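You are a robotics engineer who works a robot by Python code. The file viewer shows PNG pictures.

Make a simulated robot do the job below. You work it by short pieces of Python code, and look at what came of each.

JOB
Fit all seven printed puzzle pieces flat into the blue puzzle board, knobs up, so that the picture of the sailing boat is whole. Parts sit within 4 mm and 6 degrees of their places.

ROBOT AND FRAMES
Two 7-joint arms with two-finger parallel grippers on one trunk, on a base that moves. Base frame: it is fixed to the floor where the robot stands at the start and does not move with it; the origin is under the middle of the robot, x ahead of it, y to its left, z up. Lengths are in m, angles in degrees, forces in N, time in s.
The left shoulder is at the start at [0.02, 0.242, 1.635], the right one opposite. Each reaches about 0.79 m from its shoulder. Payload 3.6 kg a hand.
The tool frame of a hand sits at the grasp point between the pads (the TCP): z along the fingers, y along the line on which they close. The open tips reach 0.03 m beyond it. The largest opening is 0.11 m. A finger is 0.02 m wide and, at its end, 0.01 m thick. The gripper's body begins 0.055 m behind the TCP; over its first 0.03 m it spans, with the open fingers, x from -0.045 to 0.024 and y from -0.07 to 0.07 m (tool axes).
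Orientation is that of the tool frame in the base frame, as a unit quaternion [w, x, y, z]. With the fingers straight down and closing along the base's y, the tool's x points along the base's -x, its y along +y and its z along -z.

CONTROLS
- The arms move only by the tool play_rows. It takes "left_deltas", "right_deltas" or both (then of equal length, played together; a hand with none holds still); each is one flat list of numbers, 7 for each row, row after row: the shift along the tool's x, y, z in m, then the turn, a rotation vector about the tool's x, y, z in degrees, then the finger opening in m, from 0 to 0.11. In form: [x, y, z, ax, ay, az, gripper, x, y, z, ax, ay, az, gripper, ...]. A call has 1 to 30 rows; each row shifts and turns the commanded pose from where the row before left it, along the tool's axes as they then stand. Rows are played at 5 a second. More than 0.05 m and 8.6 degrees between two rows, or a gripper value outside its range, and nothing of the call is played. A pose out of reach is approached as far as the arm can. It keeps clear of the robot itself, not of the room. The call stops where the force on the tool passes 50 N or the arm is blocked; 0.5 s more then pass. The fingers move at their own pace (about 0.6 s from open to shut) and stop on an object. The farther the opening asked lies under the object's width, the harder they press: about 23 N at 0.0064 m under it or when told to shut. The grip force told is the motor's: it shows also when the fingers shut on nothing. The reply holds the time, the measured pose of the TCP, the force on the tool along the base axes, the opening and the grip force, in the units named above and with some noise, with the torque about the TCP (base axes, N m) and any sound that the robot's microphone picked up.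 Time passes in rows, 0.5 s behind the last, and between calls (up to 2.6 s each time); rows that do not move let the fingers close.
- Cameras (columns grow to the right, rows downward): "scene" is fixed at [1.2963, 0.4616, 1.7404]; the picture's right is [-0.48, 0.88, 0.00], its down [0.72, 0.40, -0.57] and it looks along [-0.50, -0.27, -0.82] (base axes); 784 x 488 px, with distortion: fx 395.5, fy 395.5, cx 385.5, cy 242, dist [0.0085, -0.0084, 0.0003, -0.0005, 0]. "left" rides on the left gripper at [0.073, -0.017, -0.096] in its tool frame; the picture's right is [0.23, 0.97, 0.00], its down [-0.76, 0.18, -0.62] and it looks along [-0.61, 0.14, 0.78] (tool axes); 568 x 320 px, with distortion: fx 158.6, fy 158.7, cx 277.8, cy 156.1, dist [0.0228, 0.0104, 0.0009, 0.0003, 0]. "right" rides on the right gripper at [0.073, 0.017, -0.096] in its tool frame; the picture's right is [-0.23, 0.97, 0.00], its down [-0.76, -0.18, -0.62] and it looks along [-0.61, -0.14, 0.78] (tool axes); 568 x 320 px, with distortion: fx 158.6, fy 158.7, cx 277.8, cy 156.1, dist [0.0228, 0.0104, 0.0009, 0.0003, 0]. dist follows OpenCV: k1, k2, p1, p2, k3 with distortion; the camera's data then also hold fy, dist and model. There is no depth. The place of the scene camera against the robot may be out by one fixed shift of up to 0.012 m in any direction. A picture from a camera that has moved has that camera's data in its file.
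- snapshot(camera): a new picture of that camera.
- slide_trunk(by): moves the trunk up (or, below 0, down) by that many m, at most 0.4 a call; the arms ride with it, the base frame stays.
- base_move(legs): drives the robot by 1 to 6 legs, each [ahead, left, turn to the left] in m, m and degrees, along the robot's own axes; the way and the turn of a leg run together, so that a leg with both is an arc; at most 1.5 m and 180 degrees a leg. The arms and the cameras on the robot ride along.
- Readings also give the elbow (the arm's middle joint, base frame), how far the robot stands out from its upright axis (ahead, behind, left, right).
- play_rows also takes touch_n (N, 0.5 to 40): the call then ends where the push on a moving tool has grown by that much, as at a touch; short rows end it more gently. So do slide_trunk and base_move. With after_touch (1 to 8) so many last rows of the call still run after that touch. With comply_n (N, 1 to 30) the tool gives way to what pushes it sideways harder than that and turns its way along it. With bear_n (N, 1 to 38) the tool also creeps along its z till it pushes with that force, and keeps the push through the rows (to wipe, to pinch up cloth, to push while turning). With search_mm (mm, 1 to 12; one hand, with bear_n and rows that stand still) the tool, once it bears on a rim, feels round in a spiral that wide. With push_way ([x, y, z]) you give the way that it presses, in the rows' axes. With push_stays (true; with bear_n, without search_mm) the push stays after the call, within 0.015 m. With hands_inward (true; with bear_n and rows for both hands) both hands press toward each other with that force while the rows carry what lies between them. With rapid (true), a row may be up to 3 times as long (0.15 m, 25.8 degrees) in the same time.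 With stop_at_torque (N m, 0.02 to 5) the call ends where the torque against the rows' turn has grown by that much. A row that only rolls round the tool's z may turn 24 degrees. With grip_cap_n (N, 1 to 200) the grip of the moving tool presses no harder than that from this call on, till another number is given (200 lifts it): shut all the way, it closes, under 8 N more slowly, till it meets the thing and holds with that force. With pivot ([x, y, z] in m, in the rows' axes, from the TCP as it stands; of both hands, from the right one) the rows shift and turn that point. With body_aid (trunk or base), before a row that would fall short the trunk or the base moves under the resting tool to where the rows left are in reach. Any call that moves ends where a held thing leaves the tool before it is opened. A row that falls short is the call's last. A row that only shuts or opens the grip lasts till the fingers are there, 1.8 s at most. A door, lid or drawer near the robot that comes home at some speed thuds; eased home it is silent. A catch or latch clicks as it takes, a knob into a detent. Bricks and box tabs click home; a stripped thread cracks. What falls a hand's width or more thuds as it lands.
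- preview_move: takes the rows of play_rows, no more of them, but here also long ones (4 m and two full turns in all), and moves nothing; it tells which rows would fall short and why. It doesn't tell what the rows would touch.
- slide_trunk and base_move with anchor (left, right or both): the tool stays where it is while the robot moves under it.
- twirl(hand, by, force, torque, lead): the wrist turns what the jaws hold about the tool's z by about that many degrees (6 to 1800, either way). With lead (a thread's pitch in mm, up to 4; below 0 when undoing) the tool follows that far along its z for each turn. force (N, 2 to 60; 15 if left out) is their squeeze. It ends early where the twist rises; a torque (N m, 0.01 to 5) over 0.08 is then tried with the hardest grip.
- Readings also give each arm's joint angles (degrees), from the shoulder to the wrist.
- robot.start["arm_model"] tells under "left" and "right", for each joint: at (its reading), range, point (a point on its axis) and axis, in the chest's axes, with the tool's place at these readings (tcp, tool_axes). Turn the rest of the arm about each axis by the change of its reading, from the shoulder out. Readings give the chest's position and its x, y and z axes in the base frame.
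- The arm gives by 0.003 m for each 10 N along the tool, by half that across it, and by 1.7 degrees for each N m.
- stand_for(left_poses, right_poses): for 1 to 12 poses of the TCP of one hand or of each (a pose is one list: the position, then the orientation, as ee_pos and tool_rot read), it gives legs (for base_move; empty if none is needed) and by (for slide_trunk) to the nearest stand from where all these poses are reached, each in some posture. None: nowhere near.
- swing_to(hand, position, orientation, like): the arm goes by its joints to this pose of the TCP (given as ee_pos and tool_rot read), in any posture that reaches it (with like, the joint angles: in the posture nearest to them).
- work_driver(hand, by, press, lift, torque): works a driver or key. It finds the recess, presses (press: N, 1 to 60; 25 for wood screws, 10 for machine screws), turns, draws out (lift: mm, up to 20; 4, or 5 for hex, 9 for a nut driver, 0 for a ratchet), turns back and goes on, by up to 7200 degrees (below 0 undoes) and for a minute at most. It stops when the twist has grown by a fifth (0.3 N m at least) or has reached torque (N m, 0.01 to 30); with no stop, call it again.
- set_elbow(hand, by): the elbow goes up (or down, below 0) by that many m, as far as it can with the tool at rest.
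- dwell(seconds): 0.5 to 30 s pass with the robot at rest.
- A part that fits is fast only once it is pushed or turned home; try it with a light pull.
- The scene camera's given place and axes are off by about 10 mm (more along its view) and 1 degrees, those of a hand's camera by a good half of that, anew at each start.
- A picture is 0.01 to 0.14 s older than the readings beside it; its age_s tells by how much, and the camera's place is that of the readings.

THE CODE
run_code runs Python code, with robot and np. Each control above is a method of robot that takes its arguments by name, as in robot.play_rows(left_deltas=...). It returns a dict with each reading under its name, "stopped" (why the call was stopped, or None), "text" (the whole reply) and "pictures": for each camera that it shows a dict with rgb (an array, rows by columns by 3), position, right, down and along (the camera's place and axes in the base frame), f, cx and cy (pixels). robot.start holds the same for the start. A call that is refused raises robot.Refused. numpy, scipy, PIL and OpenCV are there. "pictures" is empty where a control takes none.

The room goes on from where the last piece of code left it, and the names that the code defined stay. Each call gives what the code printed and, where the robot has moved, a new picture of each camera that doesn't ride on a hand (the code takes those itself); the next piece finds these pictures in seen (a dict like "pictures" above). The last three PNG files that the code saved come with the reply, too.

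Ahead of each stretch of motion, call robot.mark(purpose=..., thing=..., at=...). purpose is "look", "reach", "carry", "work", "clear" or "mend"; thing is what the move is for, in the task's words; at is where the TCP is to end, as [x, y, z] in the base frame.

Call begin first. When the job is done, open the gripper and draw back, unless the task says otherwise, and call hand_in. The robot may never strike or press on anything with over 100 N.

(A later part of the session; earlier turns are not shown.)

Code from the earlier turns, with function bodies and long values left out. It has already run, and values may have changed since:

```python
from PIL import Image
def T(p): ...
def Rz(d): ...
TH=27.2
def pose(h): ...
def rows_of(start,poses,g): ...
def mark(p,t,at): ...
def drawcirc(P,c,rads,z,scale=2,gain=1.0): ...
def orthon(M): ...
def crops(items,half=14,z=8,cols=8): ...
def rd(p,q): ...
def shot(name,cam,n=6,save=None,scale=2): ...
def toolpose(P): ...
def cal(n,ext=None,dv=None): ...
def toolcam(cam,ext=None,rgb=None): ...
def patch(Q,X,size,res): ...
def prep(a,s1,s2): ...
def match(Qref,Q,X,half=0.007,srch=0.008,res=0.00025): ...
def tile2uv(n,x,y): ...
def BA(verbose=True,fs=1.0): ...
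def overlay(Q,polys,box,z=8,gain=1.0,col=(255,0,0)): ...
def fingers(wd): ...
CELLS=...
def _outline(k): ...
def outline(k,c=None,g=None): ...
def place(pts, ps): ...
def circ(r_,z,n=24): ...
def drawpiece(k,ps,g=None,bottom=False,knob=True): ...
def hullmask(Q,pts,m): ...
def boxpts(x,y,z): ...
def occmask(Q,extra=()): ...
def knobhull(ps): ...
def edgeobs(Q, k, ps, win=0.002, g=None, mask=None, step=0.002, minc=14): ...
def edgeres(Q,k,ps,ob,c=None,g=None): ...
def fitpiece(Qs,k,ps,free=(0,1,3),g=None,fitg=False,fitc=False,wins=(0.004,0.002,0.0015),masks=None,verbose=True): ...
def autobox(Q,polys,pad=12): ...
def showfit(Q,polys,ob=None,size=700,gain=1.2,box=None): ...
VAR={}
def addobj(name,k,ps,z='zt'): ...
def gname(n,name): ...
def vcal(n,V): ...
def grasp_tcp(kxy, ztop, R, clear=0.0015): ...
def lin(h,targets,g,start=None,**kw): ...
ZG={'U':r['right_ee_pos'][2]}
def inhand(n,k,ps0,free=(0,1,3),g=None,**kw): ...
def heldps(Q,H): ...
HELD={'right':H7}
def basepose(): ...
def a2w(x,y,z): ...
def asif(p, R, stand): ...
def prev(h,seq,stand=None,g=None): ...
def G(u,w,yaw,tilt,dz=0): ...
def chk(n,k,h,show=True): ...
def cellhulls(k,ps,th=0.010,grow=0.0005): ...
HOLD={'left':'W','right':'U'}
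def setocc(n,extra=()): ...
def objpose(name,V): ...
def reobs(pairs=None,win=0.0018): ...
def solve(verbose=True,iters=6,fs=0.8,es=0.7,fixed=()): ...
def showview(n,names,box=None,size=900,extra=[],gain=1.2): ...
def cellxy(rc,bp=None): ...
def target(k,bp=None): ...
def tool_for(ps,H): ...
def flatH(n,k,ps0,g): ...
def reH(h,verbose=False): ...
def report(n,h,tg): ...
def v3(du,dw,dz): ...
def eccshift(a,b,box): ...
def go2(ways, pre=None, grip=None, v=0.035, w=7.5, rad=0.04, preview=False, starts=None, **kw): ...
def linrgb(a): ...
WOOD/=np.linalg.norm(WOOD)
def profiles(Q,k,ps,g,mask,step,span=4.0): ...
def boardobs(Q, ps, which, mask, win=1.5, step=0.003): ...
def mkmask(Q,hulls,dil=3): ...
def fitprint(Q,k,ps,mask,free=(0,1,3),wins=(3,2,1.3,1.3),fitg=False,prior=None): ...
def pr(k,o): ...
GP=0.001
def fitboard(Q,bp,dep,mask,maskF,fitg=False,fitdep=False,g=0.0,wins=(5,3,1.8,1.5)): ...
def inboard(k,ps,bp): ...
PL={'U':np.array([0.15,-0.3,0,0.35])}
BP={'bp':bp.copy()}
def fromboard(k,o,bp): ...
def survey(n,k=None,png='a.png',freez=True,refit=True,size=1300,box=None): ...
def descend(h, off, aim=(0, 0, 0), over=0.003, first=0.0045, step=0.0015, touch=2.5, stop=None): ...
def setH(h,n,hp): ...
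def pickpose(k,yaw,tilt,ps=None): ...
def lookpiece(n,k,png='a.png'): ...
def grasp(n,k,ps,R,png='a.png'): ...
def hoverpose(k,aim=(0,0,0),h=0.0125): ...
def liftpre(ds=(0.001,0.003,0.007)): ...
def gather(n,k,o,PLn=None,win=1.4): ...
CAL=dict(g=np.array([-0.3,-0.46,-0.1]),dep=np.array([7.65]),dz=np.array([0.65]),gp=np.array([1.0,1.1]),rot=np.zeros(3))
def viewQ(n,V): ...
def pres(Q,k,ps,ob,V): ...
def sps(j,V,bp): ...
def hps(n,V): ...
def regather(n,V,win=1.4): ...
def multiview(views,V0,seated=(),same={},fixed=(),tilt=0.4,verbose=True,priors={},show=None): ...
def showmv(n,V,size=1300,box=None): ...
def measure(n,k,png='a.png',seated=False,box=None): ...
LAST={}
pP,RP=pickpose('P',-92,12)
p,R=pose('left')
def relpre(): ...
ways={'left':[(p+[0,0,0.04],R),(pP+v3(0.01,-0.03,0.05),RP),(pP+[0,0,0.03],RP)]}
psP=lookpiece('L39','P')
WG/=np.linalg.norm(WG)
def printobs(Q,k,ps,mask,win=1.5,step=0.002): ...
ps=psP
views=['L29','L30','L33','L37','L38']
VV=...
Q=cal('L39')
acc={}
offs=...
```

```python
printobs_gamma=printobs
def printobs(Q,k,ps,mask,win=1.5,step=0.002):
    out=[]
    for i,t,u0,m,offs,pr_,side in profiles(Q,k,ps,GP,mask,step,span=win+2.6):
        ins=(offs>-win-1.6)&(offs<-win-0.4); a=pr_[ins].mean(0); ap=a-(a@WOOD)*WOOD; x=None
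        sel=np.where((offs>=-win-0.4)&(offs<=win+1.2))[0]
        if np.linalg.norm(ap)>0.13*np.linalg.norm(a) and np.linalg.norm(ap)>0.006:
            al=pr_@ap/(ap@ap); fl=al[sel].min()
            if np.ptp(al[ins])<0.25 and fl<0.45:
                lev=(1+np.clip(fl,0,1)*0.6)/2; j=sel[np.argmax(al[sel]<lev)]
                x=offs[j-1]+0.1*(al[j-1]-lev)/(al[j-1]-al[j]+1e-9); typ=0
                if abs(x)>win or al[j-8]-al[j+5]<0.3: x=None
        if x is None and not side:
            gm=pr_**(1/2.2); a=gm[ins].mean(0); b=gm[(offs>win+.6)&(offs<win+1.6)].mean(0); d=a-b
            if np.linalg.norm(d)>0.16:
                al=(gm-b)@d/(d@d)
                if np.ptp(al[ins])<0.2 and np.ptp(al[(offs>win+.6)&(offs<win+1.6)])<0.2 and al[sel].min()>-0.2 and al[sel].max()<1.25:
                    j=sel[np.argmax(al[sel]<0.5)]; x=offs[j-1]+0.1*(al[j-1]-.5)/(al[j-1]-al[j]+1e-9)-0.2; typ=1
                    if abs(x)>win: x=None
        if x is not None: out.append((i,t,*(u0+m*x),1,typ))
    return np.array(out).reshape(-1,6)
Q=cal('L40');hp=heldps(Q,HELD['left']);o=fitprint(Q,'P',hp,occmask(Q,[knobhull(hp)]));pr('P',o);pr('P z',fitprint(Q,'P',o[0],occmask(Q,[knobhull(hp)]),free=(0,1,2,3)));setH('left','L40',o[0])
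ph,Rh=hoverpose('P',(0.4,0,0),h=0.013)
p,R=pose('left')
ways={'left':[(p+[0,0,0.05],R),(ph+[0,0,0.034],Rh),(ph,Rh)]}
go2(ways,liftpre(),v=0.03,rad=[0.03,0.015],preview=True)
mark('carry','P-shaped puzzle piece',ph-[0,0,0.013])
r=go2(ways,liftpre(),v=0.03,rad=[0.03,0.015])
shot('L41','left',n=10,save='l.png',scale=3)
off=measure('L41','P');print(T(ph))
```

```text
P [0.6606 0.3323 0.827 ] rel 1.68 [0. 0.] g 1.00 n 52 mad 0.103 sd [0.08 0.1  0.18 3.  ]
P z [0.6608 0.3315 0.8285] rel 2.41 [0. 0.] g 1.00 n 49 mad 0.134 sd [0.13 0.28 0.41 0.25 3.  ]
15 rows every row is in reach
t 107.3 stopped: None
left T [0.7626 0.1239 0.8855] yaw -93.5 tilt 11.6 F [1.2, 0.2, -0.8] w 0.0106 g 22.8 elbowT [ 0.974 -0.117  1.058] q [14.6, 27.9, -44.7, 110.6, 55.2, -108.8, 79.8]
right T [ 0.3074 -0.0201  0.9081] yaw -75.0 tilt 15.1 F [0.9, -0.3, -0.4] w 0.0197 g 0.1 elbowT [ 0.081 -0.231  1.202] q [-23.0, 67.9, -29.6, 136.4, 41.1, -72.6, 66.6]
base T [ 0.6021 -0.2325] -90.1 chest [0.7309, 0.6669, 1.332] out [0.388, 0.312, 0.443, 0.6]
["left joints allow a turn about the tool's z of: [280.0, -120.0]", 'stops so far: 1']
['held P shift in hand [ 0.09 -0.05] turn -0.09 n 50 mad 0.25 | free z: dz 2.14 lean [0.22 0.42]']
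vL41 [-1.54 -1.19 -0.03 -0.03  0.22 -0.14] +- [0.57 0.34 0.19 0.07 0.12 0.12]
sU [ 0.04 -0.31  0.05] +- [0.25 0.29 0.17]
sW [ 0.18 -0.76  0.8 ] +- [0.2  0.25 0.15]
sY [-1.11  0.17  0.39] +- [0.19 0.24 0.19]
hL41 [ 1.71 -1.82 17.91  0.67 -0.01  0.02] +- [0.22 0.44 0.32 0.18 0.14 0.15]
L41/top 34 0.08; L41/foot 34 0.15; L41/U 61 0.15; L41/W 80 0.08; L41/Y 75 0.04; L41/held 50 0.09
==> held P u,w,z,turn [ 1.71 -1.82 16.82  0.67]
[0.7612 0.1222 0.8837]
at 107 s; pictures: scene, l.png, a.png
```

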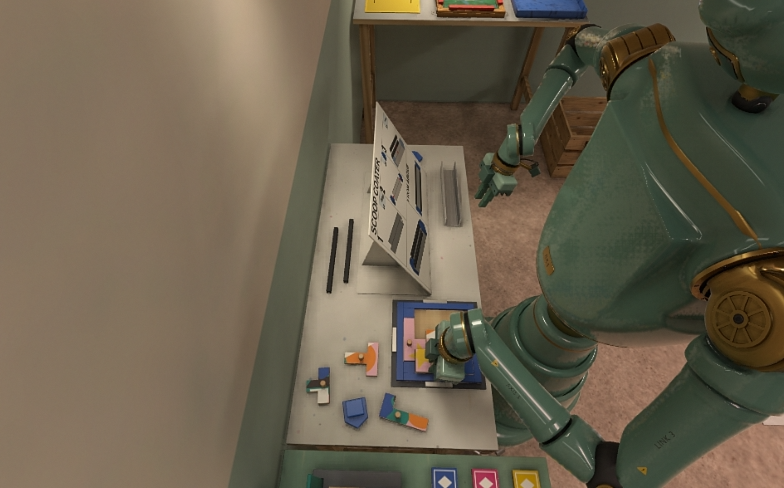

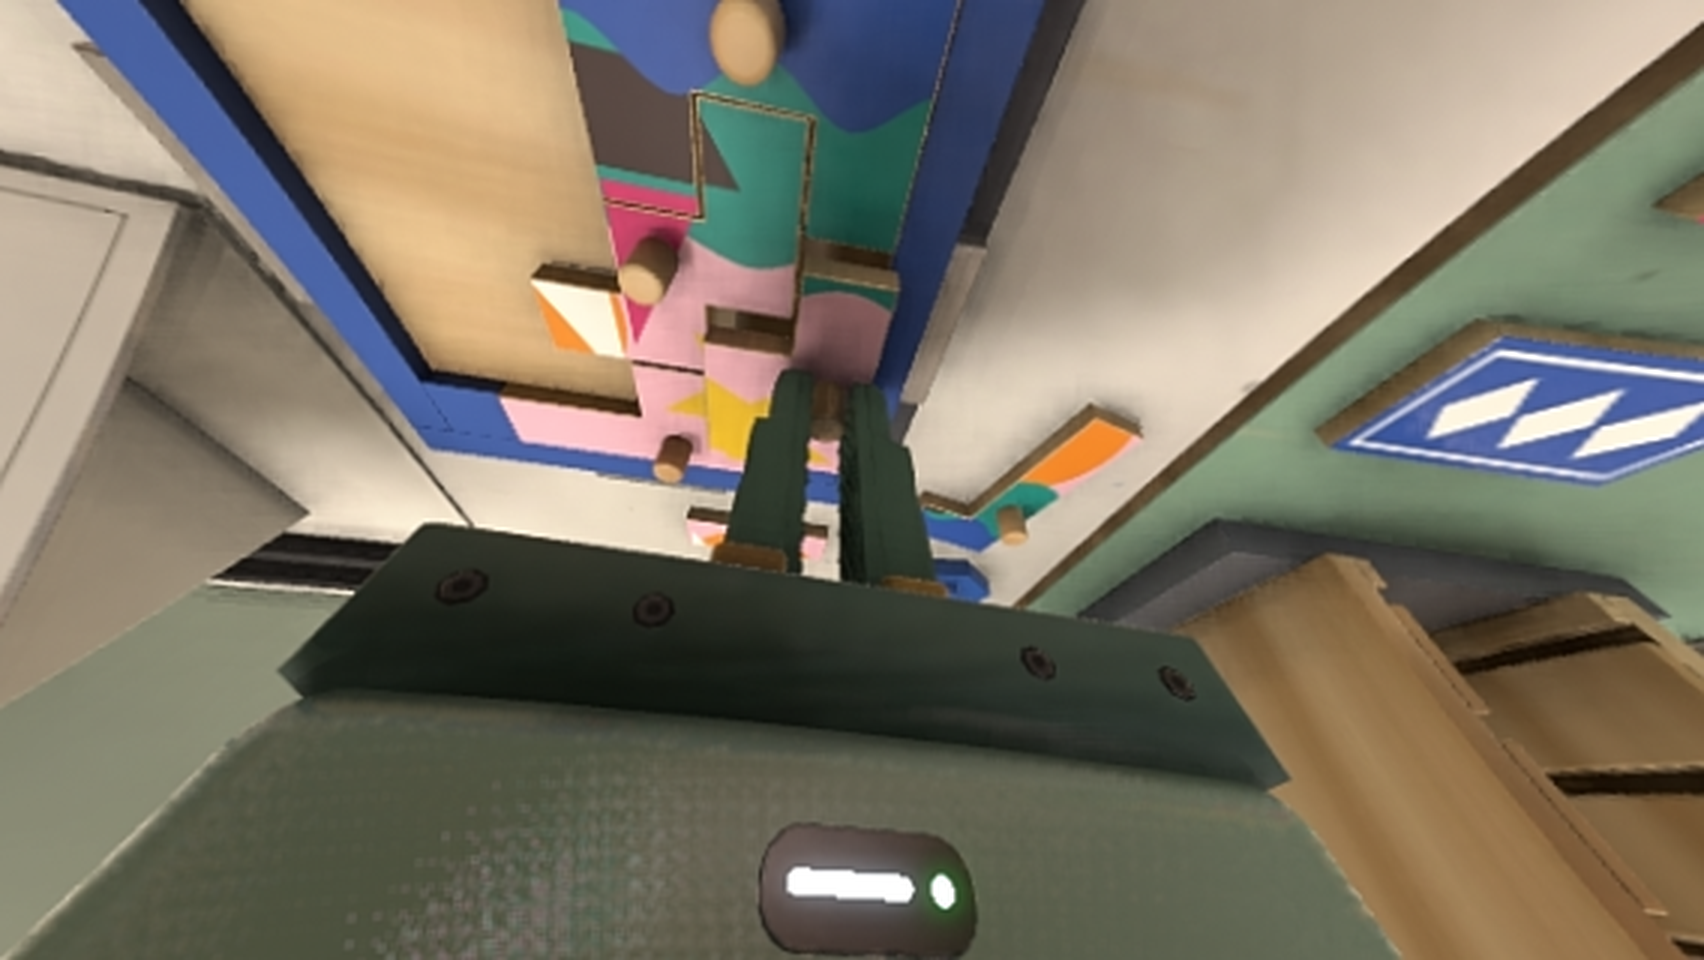

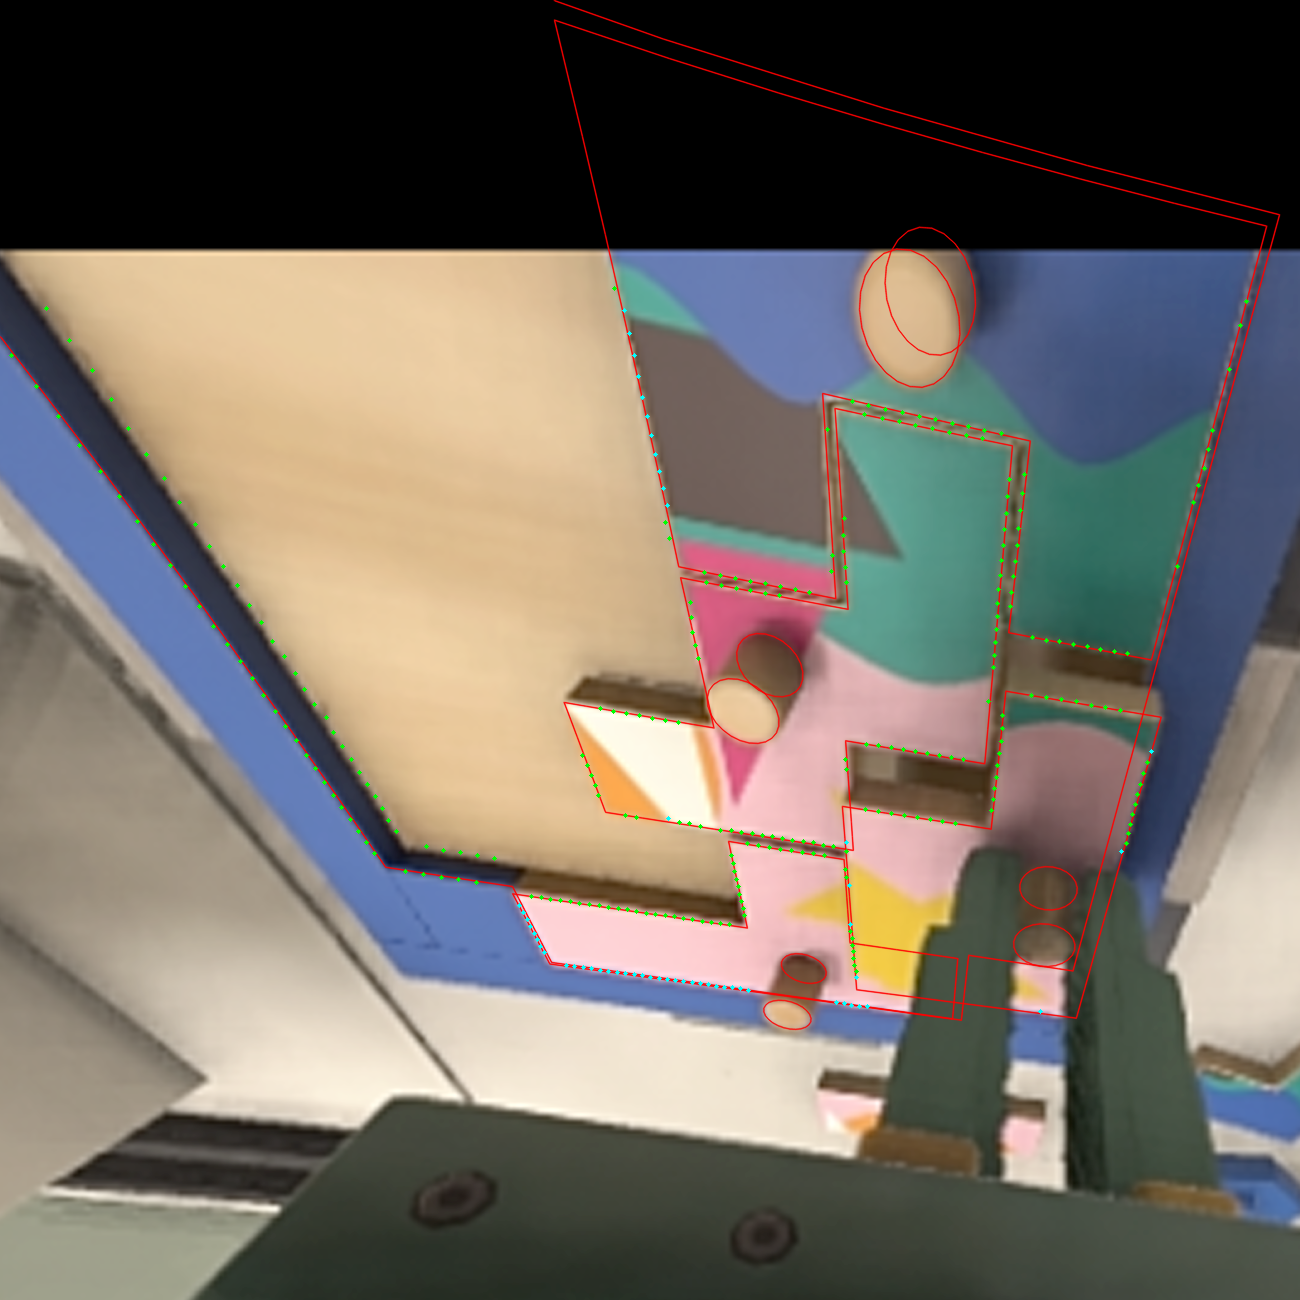

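```python
shot('L42','left',n=12)
off=measure('L42','P')
print({k:v for k,v in LAST['V'].items() if k[0] in 'shb'})
print(T(pose('left')[0]), ZG)
```

```text
['held P shift in hand [ 0.1  -0.04] turn -0.10 n 50 mad 0.25 | free z: dz 2.13 lean [0.22 0.42]']
vL42 [-1.52 -1.33 -0.09 -0.04  0.21 -0.14] +- [0.58 0.34 0.2  0.07 0.12 0.12]
sU [ 0.06 -0.3   0.05] +- [0.25 0.29 0.17]
sW [ 0.2  -0.75  0.79] +- [0.21 0.25 0.15]
sY [-1.1   0.18  0.37] +- [0.18 0.24 0.19]
hL42 [ 1.72 -1.77 17.88  0.65 -0.01  0.02] +- [0.22 0.44 0.32 0.19 0.14 0.15]
L42/top 34 0.08; L42/foot 34 0.15; L42/U 60 0.15; L42/W 80 0.08; L42/Y 75 0.04; L42/held 50 0.09
==> held P u,w,z,turn [ 1.72 -1.77 16.79  0.65]
{'sU': array([ 0.0635, -0.2988,  0.0504]), 'sW': array([ 0.2016, -0.7485,  0.7864]), 'sY': array([-1.0965,  0.1816,  0.3745]), 'hL42': array([ 1.7245, -1.7713, 17.8794,  0.6532, -0.0079,  0.0232])}
[0.7626 0.1239 0.8855] {'U': 0.8617, 'W': 0.8609, 'Y': 0.8591, 'P': 0.8608}
at 107 s; pictures: a.png
```

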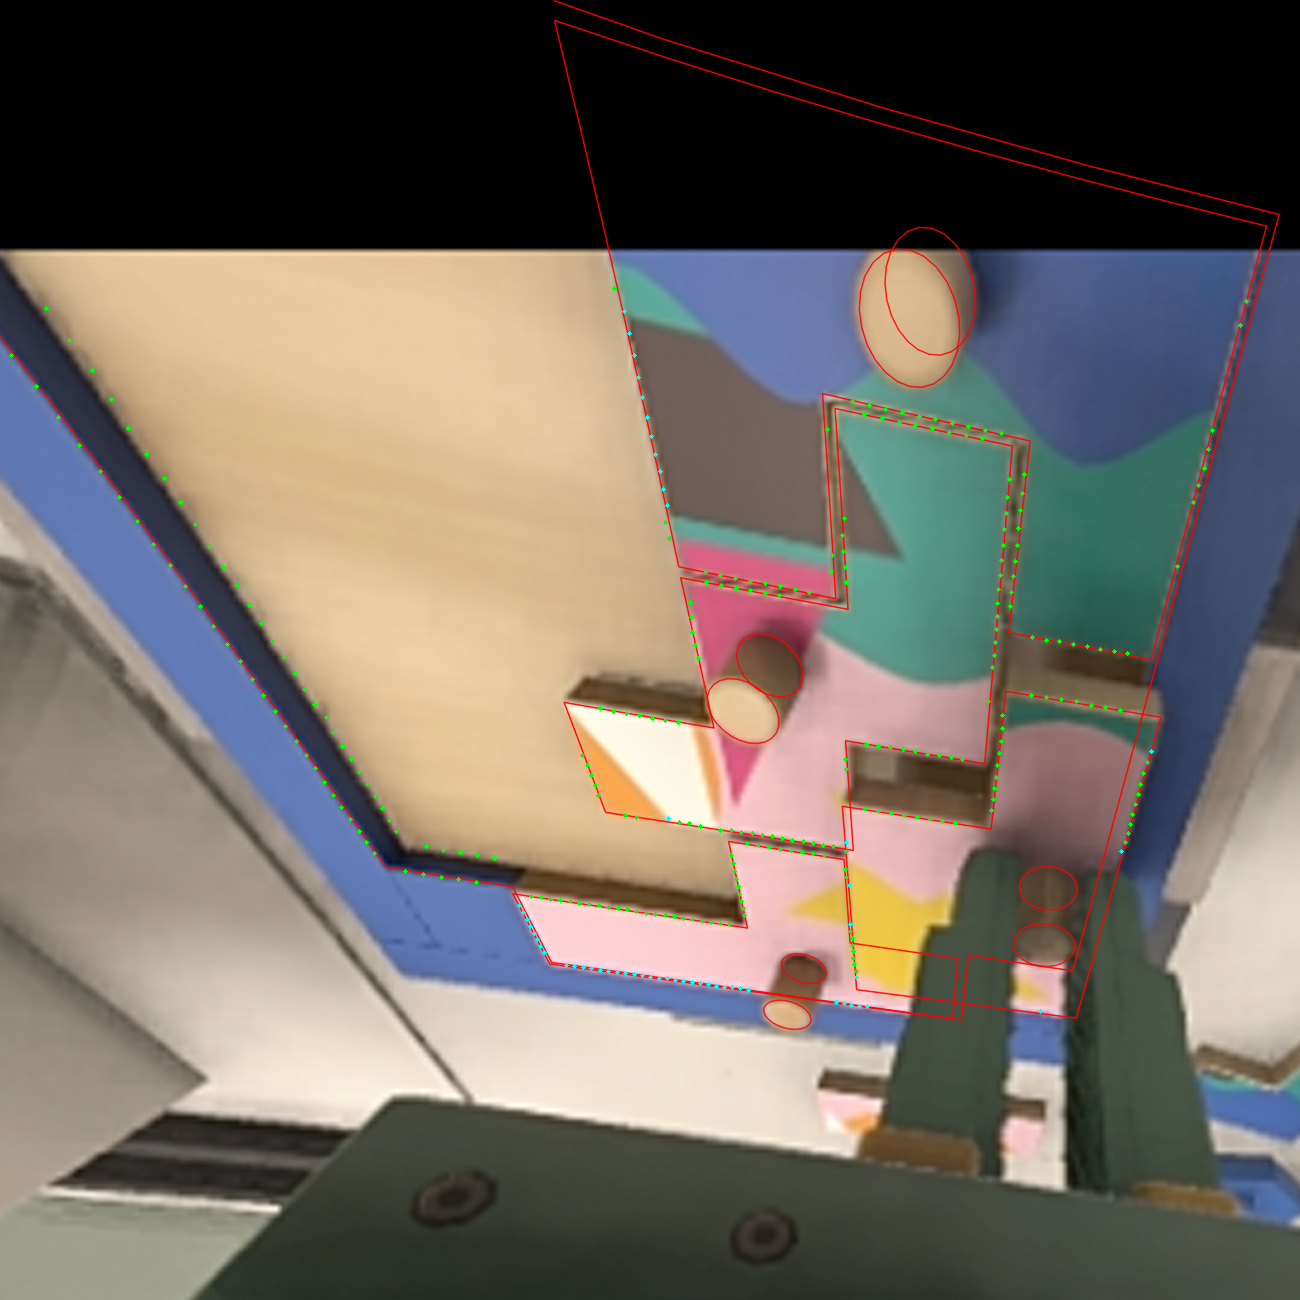

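```python
p,R=pose('left')
mark('carry','P-shaped puzzle piece into the board',p+v3(-0.0018,0.0005,-0.015))
r=descend('left',np.array([1.72,-0.7,15.3,0.65]),aim=(-0.1,-0.2,0.3))
print(r['text'][:600])
print(T(pose('left')[0]))
shot('L43','left',n=10)
off=measure('L43','P')
```

```text
t 108.8 stopped: stopped in row 5 (left hand): the force on the tool changed by as much as was asked; the commanded pose now lies on the row's line, as far along as the tool got
left T [0.7604 0.1235 0.8793] yaw -94.1 tilt 11.7 F [0.0, 0.5, -0.4] w 0.0106 g 23.5 elbowT [ 0.971 -0.116  1.055] q [14.7, 27.5, -45.2, 109.5, 54.2, -107.5, 78.8]
right T [ 0.3074 -0.02    0.9081] yaw -75.0 tilt 15.1 F [0.1, 0.1, 0.6] w 0.0197 g 0.1 elbowT [ 0.081 -0.231  1.202] q [-23.0, 67.9, -29.6, 136.4, 41.1, -72.6, 66.6]
base T [ 0.6021 -0.2325] -90.1 chest [0.7309, 0.6667, 1.332] out [0.389, 0.312, 0.441, 0.6]
["left joints allow a turn about the tool's z of: [300.0, -120.0]", 'stops so far: 1', "stopped in row 5 (left hand): the force on the tool changed by as much as was asked; the commanded pose now lies on the row's line, as far along as the tool got"]
time_s: 108.8
left_ee_pos: [1.0236, 0.4377, 0.8793]
left_tool_rot: [0.084, 0.548, 0.83, -0.058]
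left_ft_force: [0.0, 0.5, -0.4]
left_wrist_torque: [0.0, 0.0, -0.01]
left_width: 0.0106
left_grip_force: 23.5
left_joint angles: [14.7, 27.5, -45.2, 109.5, 54.2, -107.5, 78.8]
left_elbow: [1.102, 0.7468, 1.0548]
right_ee_pos: [0.5551, 0.3583, 0.9081]
right_tool_rot: [0.121, 0.402, 0.906, -0.052]
right_ft_force: [0.1, 0.1, 0.6]
right_wrist_torque: [0.02, 0.01, -0.01]
right_width: 0.0197
right_grip_force: 0.1
right_joint angles: [-23.0, 67.9, -29.6, 136.4, 41.1, -72.6, 66.6]
right_elbow: [0.2569, 0.44
[0.7604 0.1235 0.8793]
['held P shift in hand [0.04 0.05] turn -0.25 n 48 mad 0.22 | free z: dz 2.21 lean [0.21 0.33]']
vL43 [-1.55 -2.22 -0.79 -0.01  0.15 -0.15] +- [0.6  0.33 0.17 0.07 0.13 0.12]
sU [-0.08 -0.34  0.25] +- [0.27 0.29 0.17]
sW [ 0.05 -0.7   0.94] +- [0.22 0.25 0.15]
sY [-1.07  0.06  0.3 ] +- [0.19 0.24 0.19]
hL43 [-0.79 -0.86 12.12  0.4   0.01  0.02] +- [0.22 0.43 0.33 0.2  0.15 0.15]
L43/top 35 0.09; L43/foot 35 0.16; L43/U 66 0.26; L43/W 68 0.09; L43/Y 74 0.05; L43/held 48 0.11
==> held P u,w,z,turn [-0.79 -0.86 11.03  0.4 ]
at 109 s; pictures: scene, a.png
```

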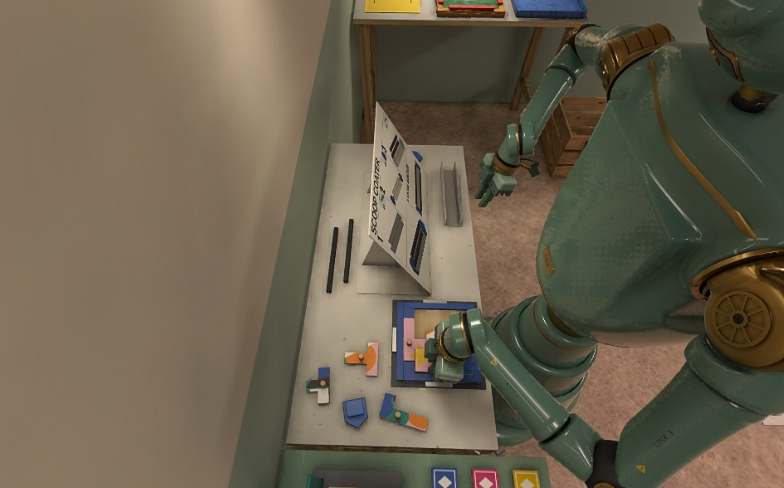

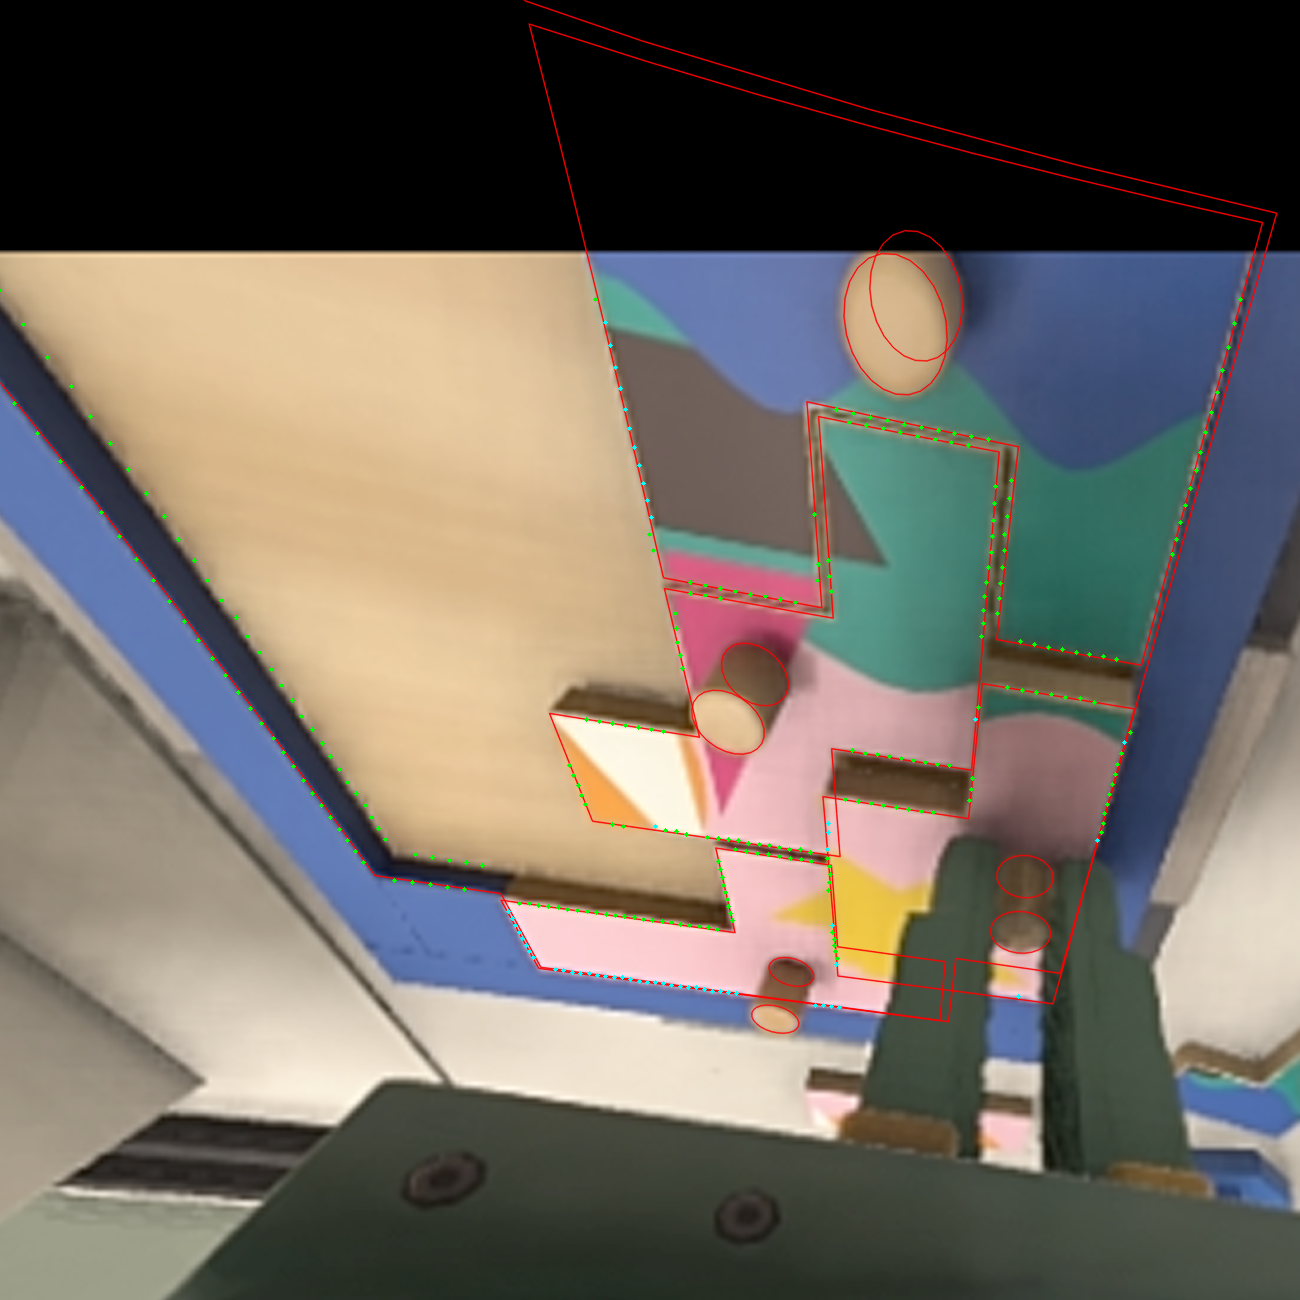

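```python
Q=cal('L43')
im=Image.fromarray(np.clip(Q['rgb'],0,255).astype(np.uint8)) if 'rgb' in Q else None
print(Q.keys(), CAL, GP)
im.crop((230,50,330,160)).resize((1400,1540),Image.BICUBIC).save('b.png')
```

```text
dict_keys(['position', 'right', 'down', 'along', 'f', 'cx', 'cy', 'fy', 'dist', 'model', 'age_s', 'rgb', 'cam', 'tcp', 'Rt', 'width', 'tp', 'p', 'R']) {'g': array([-0.327 , -0.66  , -0.0838]), 'dep': array([7.4404]), 'dz': array([1.0917]), 'gp': array([0.9684, 1.2023]), 'rot': array([ 0.0661,  0.0003, -0.0005])} 0.001
at 109 s; pictures: b.png
```

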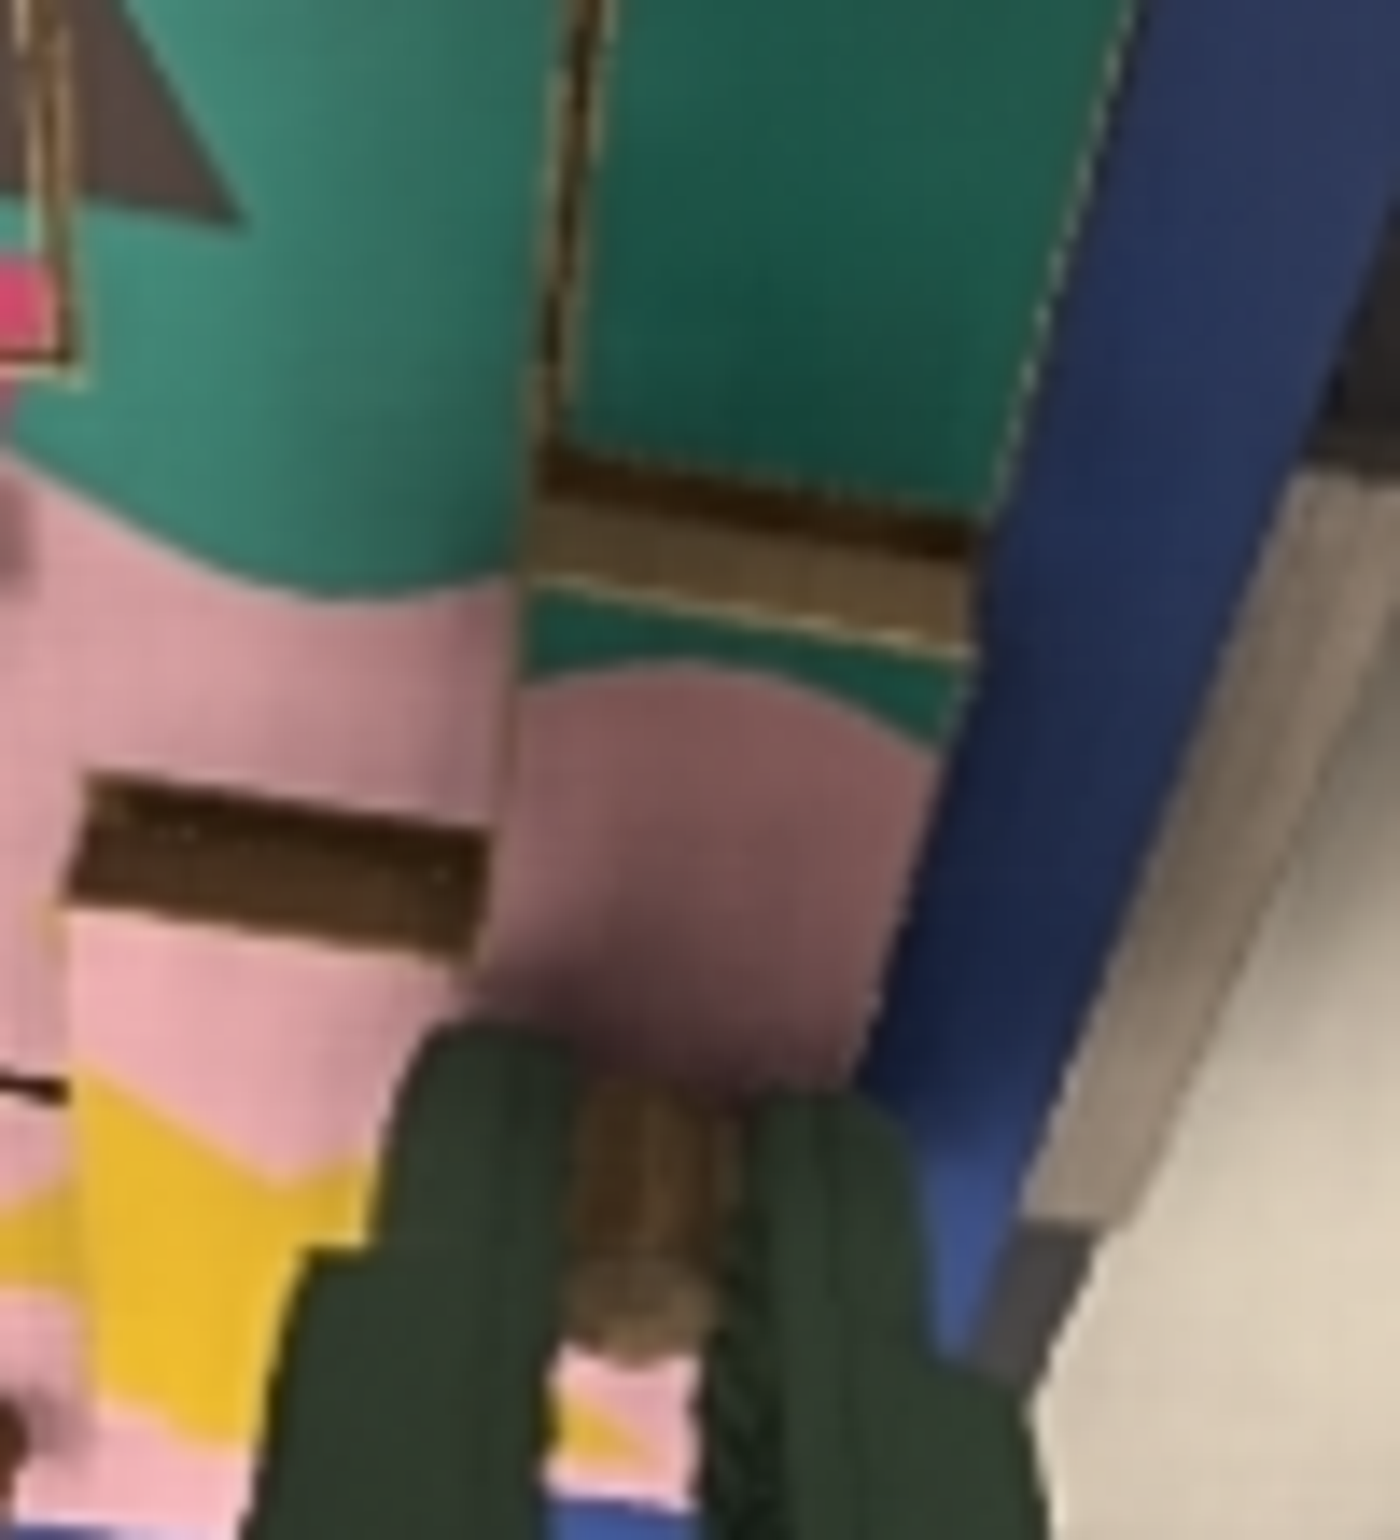

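```python
def measure_z(n,k,z,png='a.png',box=None):
    V=dict(CAL); pri={j:(lambda V,j=j:(V['s'+j]-PL[j][[0,1,3]])/np.array([.5,.5,.5])) for j in PL}
    pri['z']=lambda V:(V['h'+n][2:3]-V['dz']-z)/0.02
    V=multiview([n],V,[],fixed=list(CAL),tilt=0.25,verbose=True,priors=pri)
    off=V['h'+n][:4].copy();off[2]-=CAL['dz'][0];print('==> held',k,'u,w,z,turn',off.round(2));return off
for z in (8.0,9.0): measure_z('L43','P',z)
print(T(cal('L43')['p']))
```

```text
vL43 [-0.92 -2.32 -0.94 -0.02 -0.02 -0.07] +- [0.58 0.36 0.17 0.07 0.13 0.12]
sU [ 0.09 -0.23  0.22] +- [0.26 0.31 0.17]
sW [ 0.19 -0.63  0.85] +- [0.21 0.27 0.15]
sY [-0.97 -0.03  0.28] +- [0.19 0.25 0.19]
hL43 [-0.74  1.2   9.1  -0.59 -1.26  1.59] +- [0.23 0.48 0.02 0.24 0.74 0.88]
L43/top 35 0.09; L43/foot 35 0.15; L43/U 66 0.22; L43/W 68 0.11; L43/Y 74 0.06; L43/held 48 0.26
==> held P u,w,z,turn [-0.74  1.2   8.01 -0.59]
vL43 [-1.09 -2.33 -0.9  -0.03  0.02 -0.09] +- [0.57 0.35 0.17 0.07 0.12 0.12]
sU [ 0.03 -0.24  0.22] +- [0.26 0.3  0.17]
sW [ 0.14 -0.63  0.87] +- [0.21 0.26 0.15]
sY [-1.01  0.    0.28] +- [0.19 0.25 0.19]
hL43 [-0.77  0.58 10.1  -0.25 -0.73  0.86] +- [0.22 0.37 0.02 0.21 0.43 0.5 ]
L43/top 35 0.09; L43/foot 35 0.15; L43/U 66 0.24; L43/W 68 0.10; L43/Y 74 0.06; L43/held 48 0.18
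==> held P u,w,z,turn [-0.77  0.58  9.   -0.25]
[0.7603 0.1237 0.8794]
at 109 s; pictures: none, as the robot has not moved
```

```python
def slidein(h,du,dw,da,depth=0.0115,pre=0.0008,touch=3.0,nsl=3,step=0.0015):
    p,R=pose(h); k0=p+R@HELD[h][0]; ps=[]
    for i in range(1,nsl+1):
        f=i/nsl; M=Rz(da*f); ps.append((k0+v3(du*f/1000,dw*f/1000,-pre*f)+M@(p-k0),M@R))
    p1,R1=ps[-1]
    for d in np.arange(step,depth-pre+1e-6,step): ps.append((p1-[0,0,d],R1))
    return lin(h,ps,0.0,touch_n=touch)
p,R=pose('left')
mark('work','P-shaped puzzle piece into its place',p+v3(0.0008,-0.0009,-0.009))
r=slidein('left',0.85,-0.9,0.3)
print(T(pose('left')[0]))
shot('L44','left',n=10)
off=measure('L44','P')
```

```text
t 111.5 stopped: stopped in row 10 (left hand): the force on the tool changed by as much as was asked; the commanded pose now lies on the row's line, as far along as the tool got
left T [0.7617 0.1235 0.8696] yaw -93.4 tilt 11.9 F [0.3, 0.7, 1.1] w 0.0105 g 22.9 elbowT [ 0.973 -0.117  1.055] q [14.2, 27.4, -45.5, 108.1, 52.5, -105.3, 78.1]
right T [ 0.3073 -0.02    0.908 ] yaw -75.0 tilt 15.1 F [-1.0, 0.0, 0.2] w 0.0197 g 0.2 elbowT [ 0.081 -0.231  1.202] q [-23.0, 67.9, -29.6, 136.4, 41.1, -72.6, 66.6]
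base T [ 0.6021 -0.2325] -90.1 chest [0.7308, 0.6667, 1.332] out [0.388, 0.312, 0.441, 0.601]
["left joints allow a turn about the tool's z of: [300.0, -120.0]", 'stops so far: 1', "stopped in row 10 (left hand): the force on the tool changed by as much as was asked; the commanded pose now lies on the row's line, as far along as the tool got"]
[0.7617 0.1235 0.8696]
['held P shift in hand [0.18 0.29] turn 0.17 n 53 mad 0.13 | free z: dz 0.96 lean [0.09 0.3 ]']
vL44 [-0.41 -2.22 -0.74 -0.06 -0.12  0.03] +- [0.51 0.33 0.16 0.06 0.11 0.12]
sU [ 0.44 -0.13 -0.23] +- [0.24 0.3  0.18]
sW [ 0.43 -0.72  0.74] +- [0.19 0.26 0.15]
sY [-1.    0.19  0.25] +- [0.19 0.24 0.18]
hL44 [ 0.47 -0.31  1.42  0.58 -0.12  0.02] +- [0.17 0.43 0.33 0.19 0.26 0.15]
L44/top 35 0.09; L44/foot 32 0.18; L44/U 60 0.16; L44/W 66 0.10; L44/Y 83 0.06; L44/held 54 0.09
==> held P u,w,z,turn [ 0.47 -0.31  0.33  0.58]
at 111 s; pictures: scene, a.png
```

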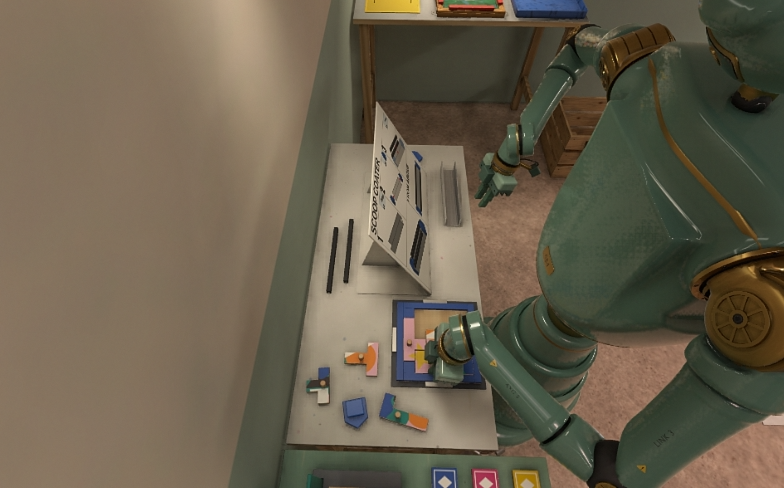

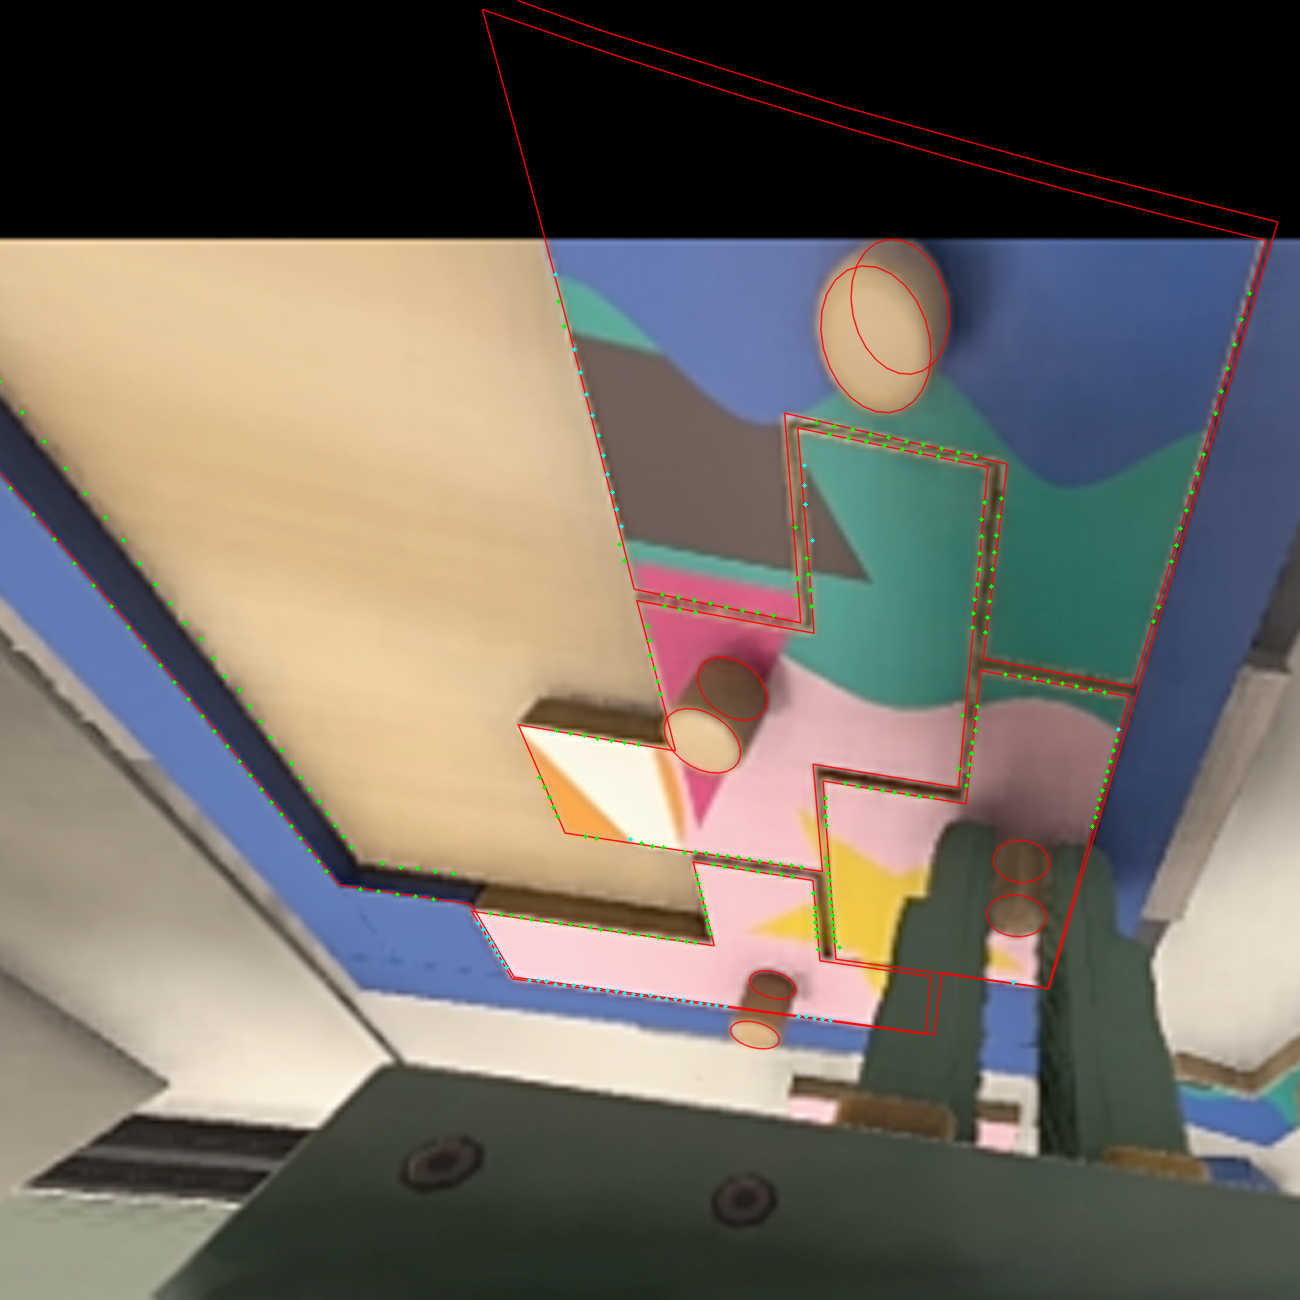

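```python
PL['P']=np.array([0.55,-0.4,1.0,0.5]); PL['W']=np.array([0.7,-0.9,1.0,0.72]); PL['U']=np.array([0.6,-0.3,1.0,0.05]); PL['Y']=np.array([-0.55,0.3,1.0,0.25])
print(CELLS)
for k in 'tTL':
    ps=objpose(k+'0',VAR); print(k,T(np.r_[ps[:2],ps[2]]),ps[3]-TH, 'target',T(fromboard(k,[0,0,0,0],BP['bp'])[:3]),fromboard(k,[0,0,0,0],BP['bp'])[3]-TH)
p,R=pose('left')
pK,RK=pickpose('t',-85,15)
print(T(pK))
W_=[(p+[0,0,.04],R),(pK+[0,0,.05]+v3(-0.005,-0.03,0),RK),(pK+[0,0,.03],RK)]
go2({'left':W_},relpre(),w=8.2,grip={'left':0.026},preview=True)
prev('left',W_+[(pK,RK)])
Image.fromarray(np.clip(seen['scene']['rgb'],0,255).astype(np.uint8)).crop((260,290,520,488)).resize((1560,1188),Image.BICUBIC).save('b.png')
```

```text
{'Y': [(0, 1), (0, 2), (0, 3), (0, 4), (1, 2)], 'P': [(1, 0), (1, 1), (2, 0), (2, 1), (3, 0)], 'T': [(1, 3), (1, 4), (1, 5), (2, 4), (3, 4)], 'W': [(2, 2), (2, 3), (3, 1), (3, 2), (4, 1)], 't': [(3, 3), (4, 3), (5, 3), (4, 4)], 'L': [(2, 5), (3, 5), (4, 5), (5, 5), (5, 4)], 'U': [(4, 0), (5, 0), (5, 1), (5, 2), (4, 2)], 'B': [(0, 1), (0, 2), (0, 3), (0, 4), (1, 2), (1, 0), (1, 1), (2, 0), (2, 1), (3, 0), (1, 3), (1, 4), (1, 5), (2, 4), (3, 4), (2, 2), (2, 3), (3, 1), (3, 2), (4, 1), (3, 3), (4, 3), (5, 3), (4, 4), (2, 5), (3, 5), (4, 5), (5, 5), (5, 4), (4, 0), (5, 0), (5, 1), (5, 2), (4, 2)]}
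t [0.8035 0.3694 0.8261] 275.95292450383215 target [0.6821 0.0761 0.8365] 180.26
T [0.7415 0.29   0.8261] 359.3501147562968 target [0.6564 0.1282 0.8365] 180.26
L [0.8618 0.2045 0.8261] 345.4958519626408 target [0.6301 0.0763 0.8365] 180.26
[0.8029 0.3631 0.8616]
12 rows every row is in reach
at 111 s; pictures: scene, b.png
```

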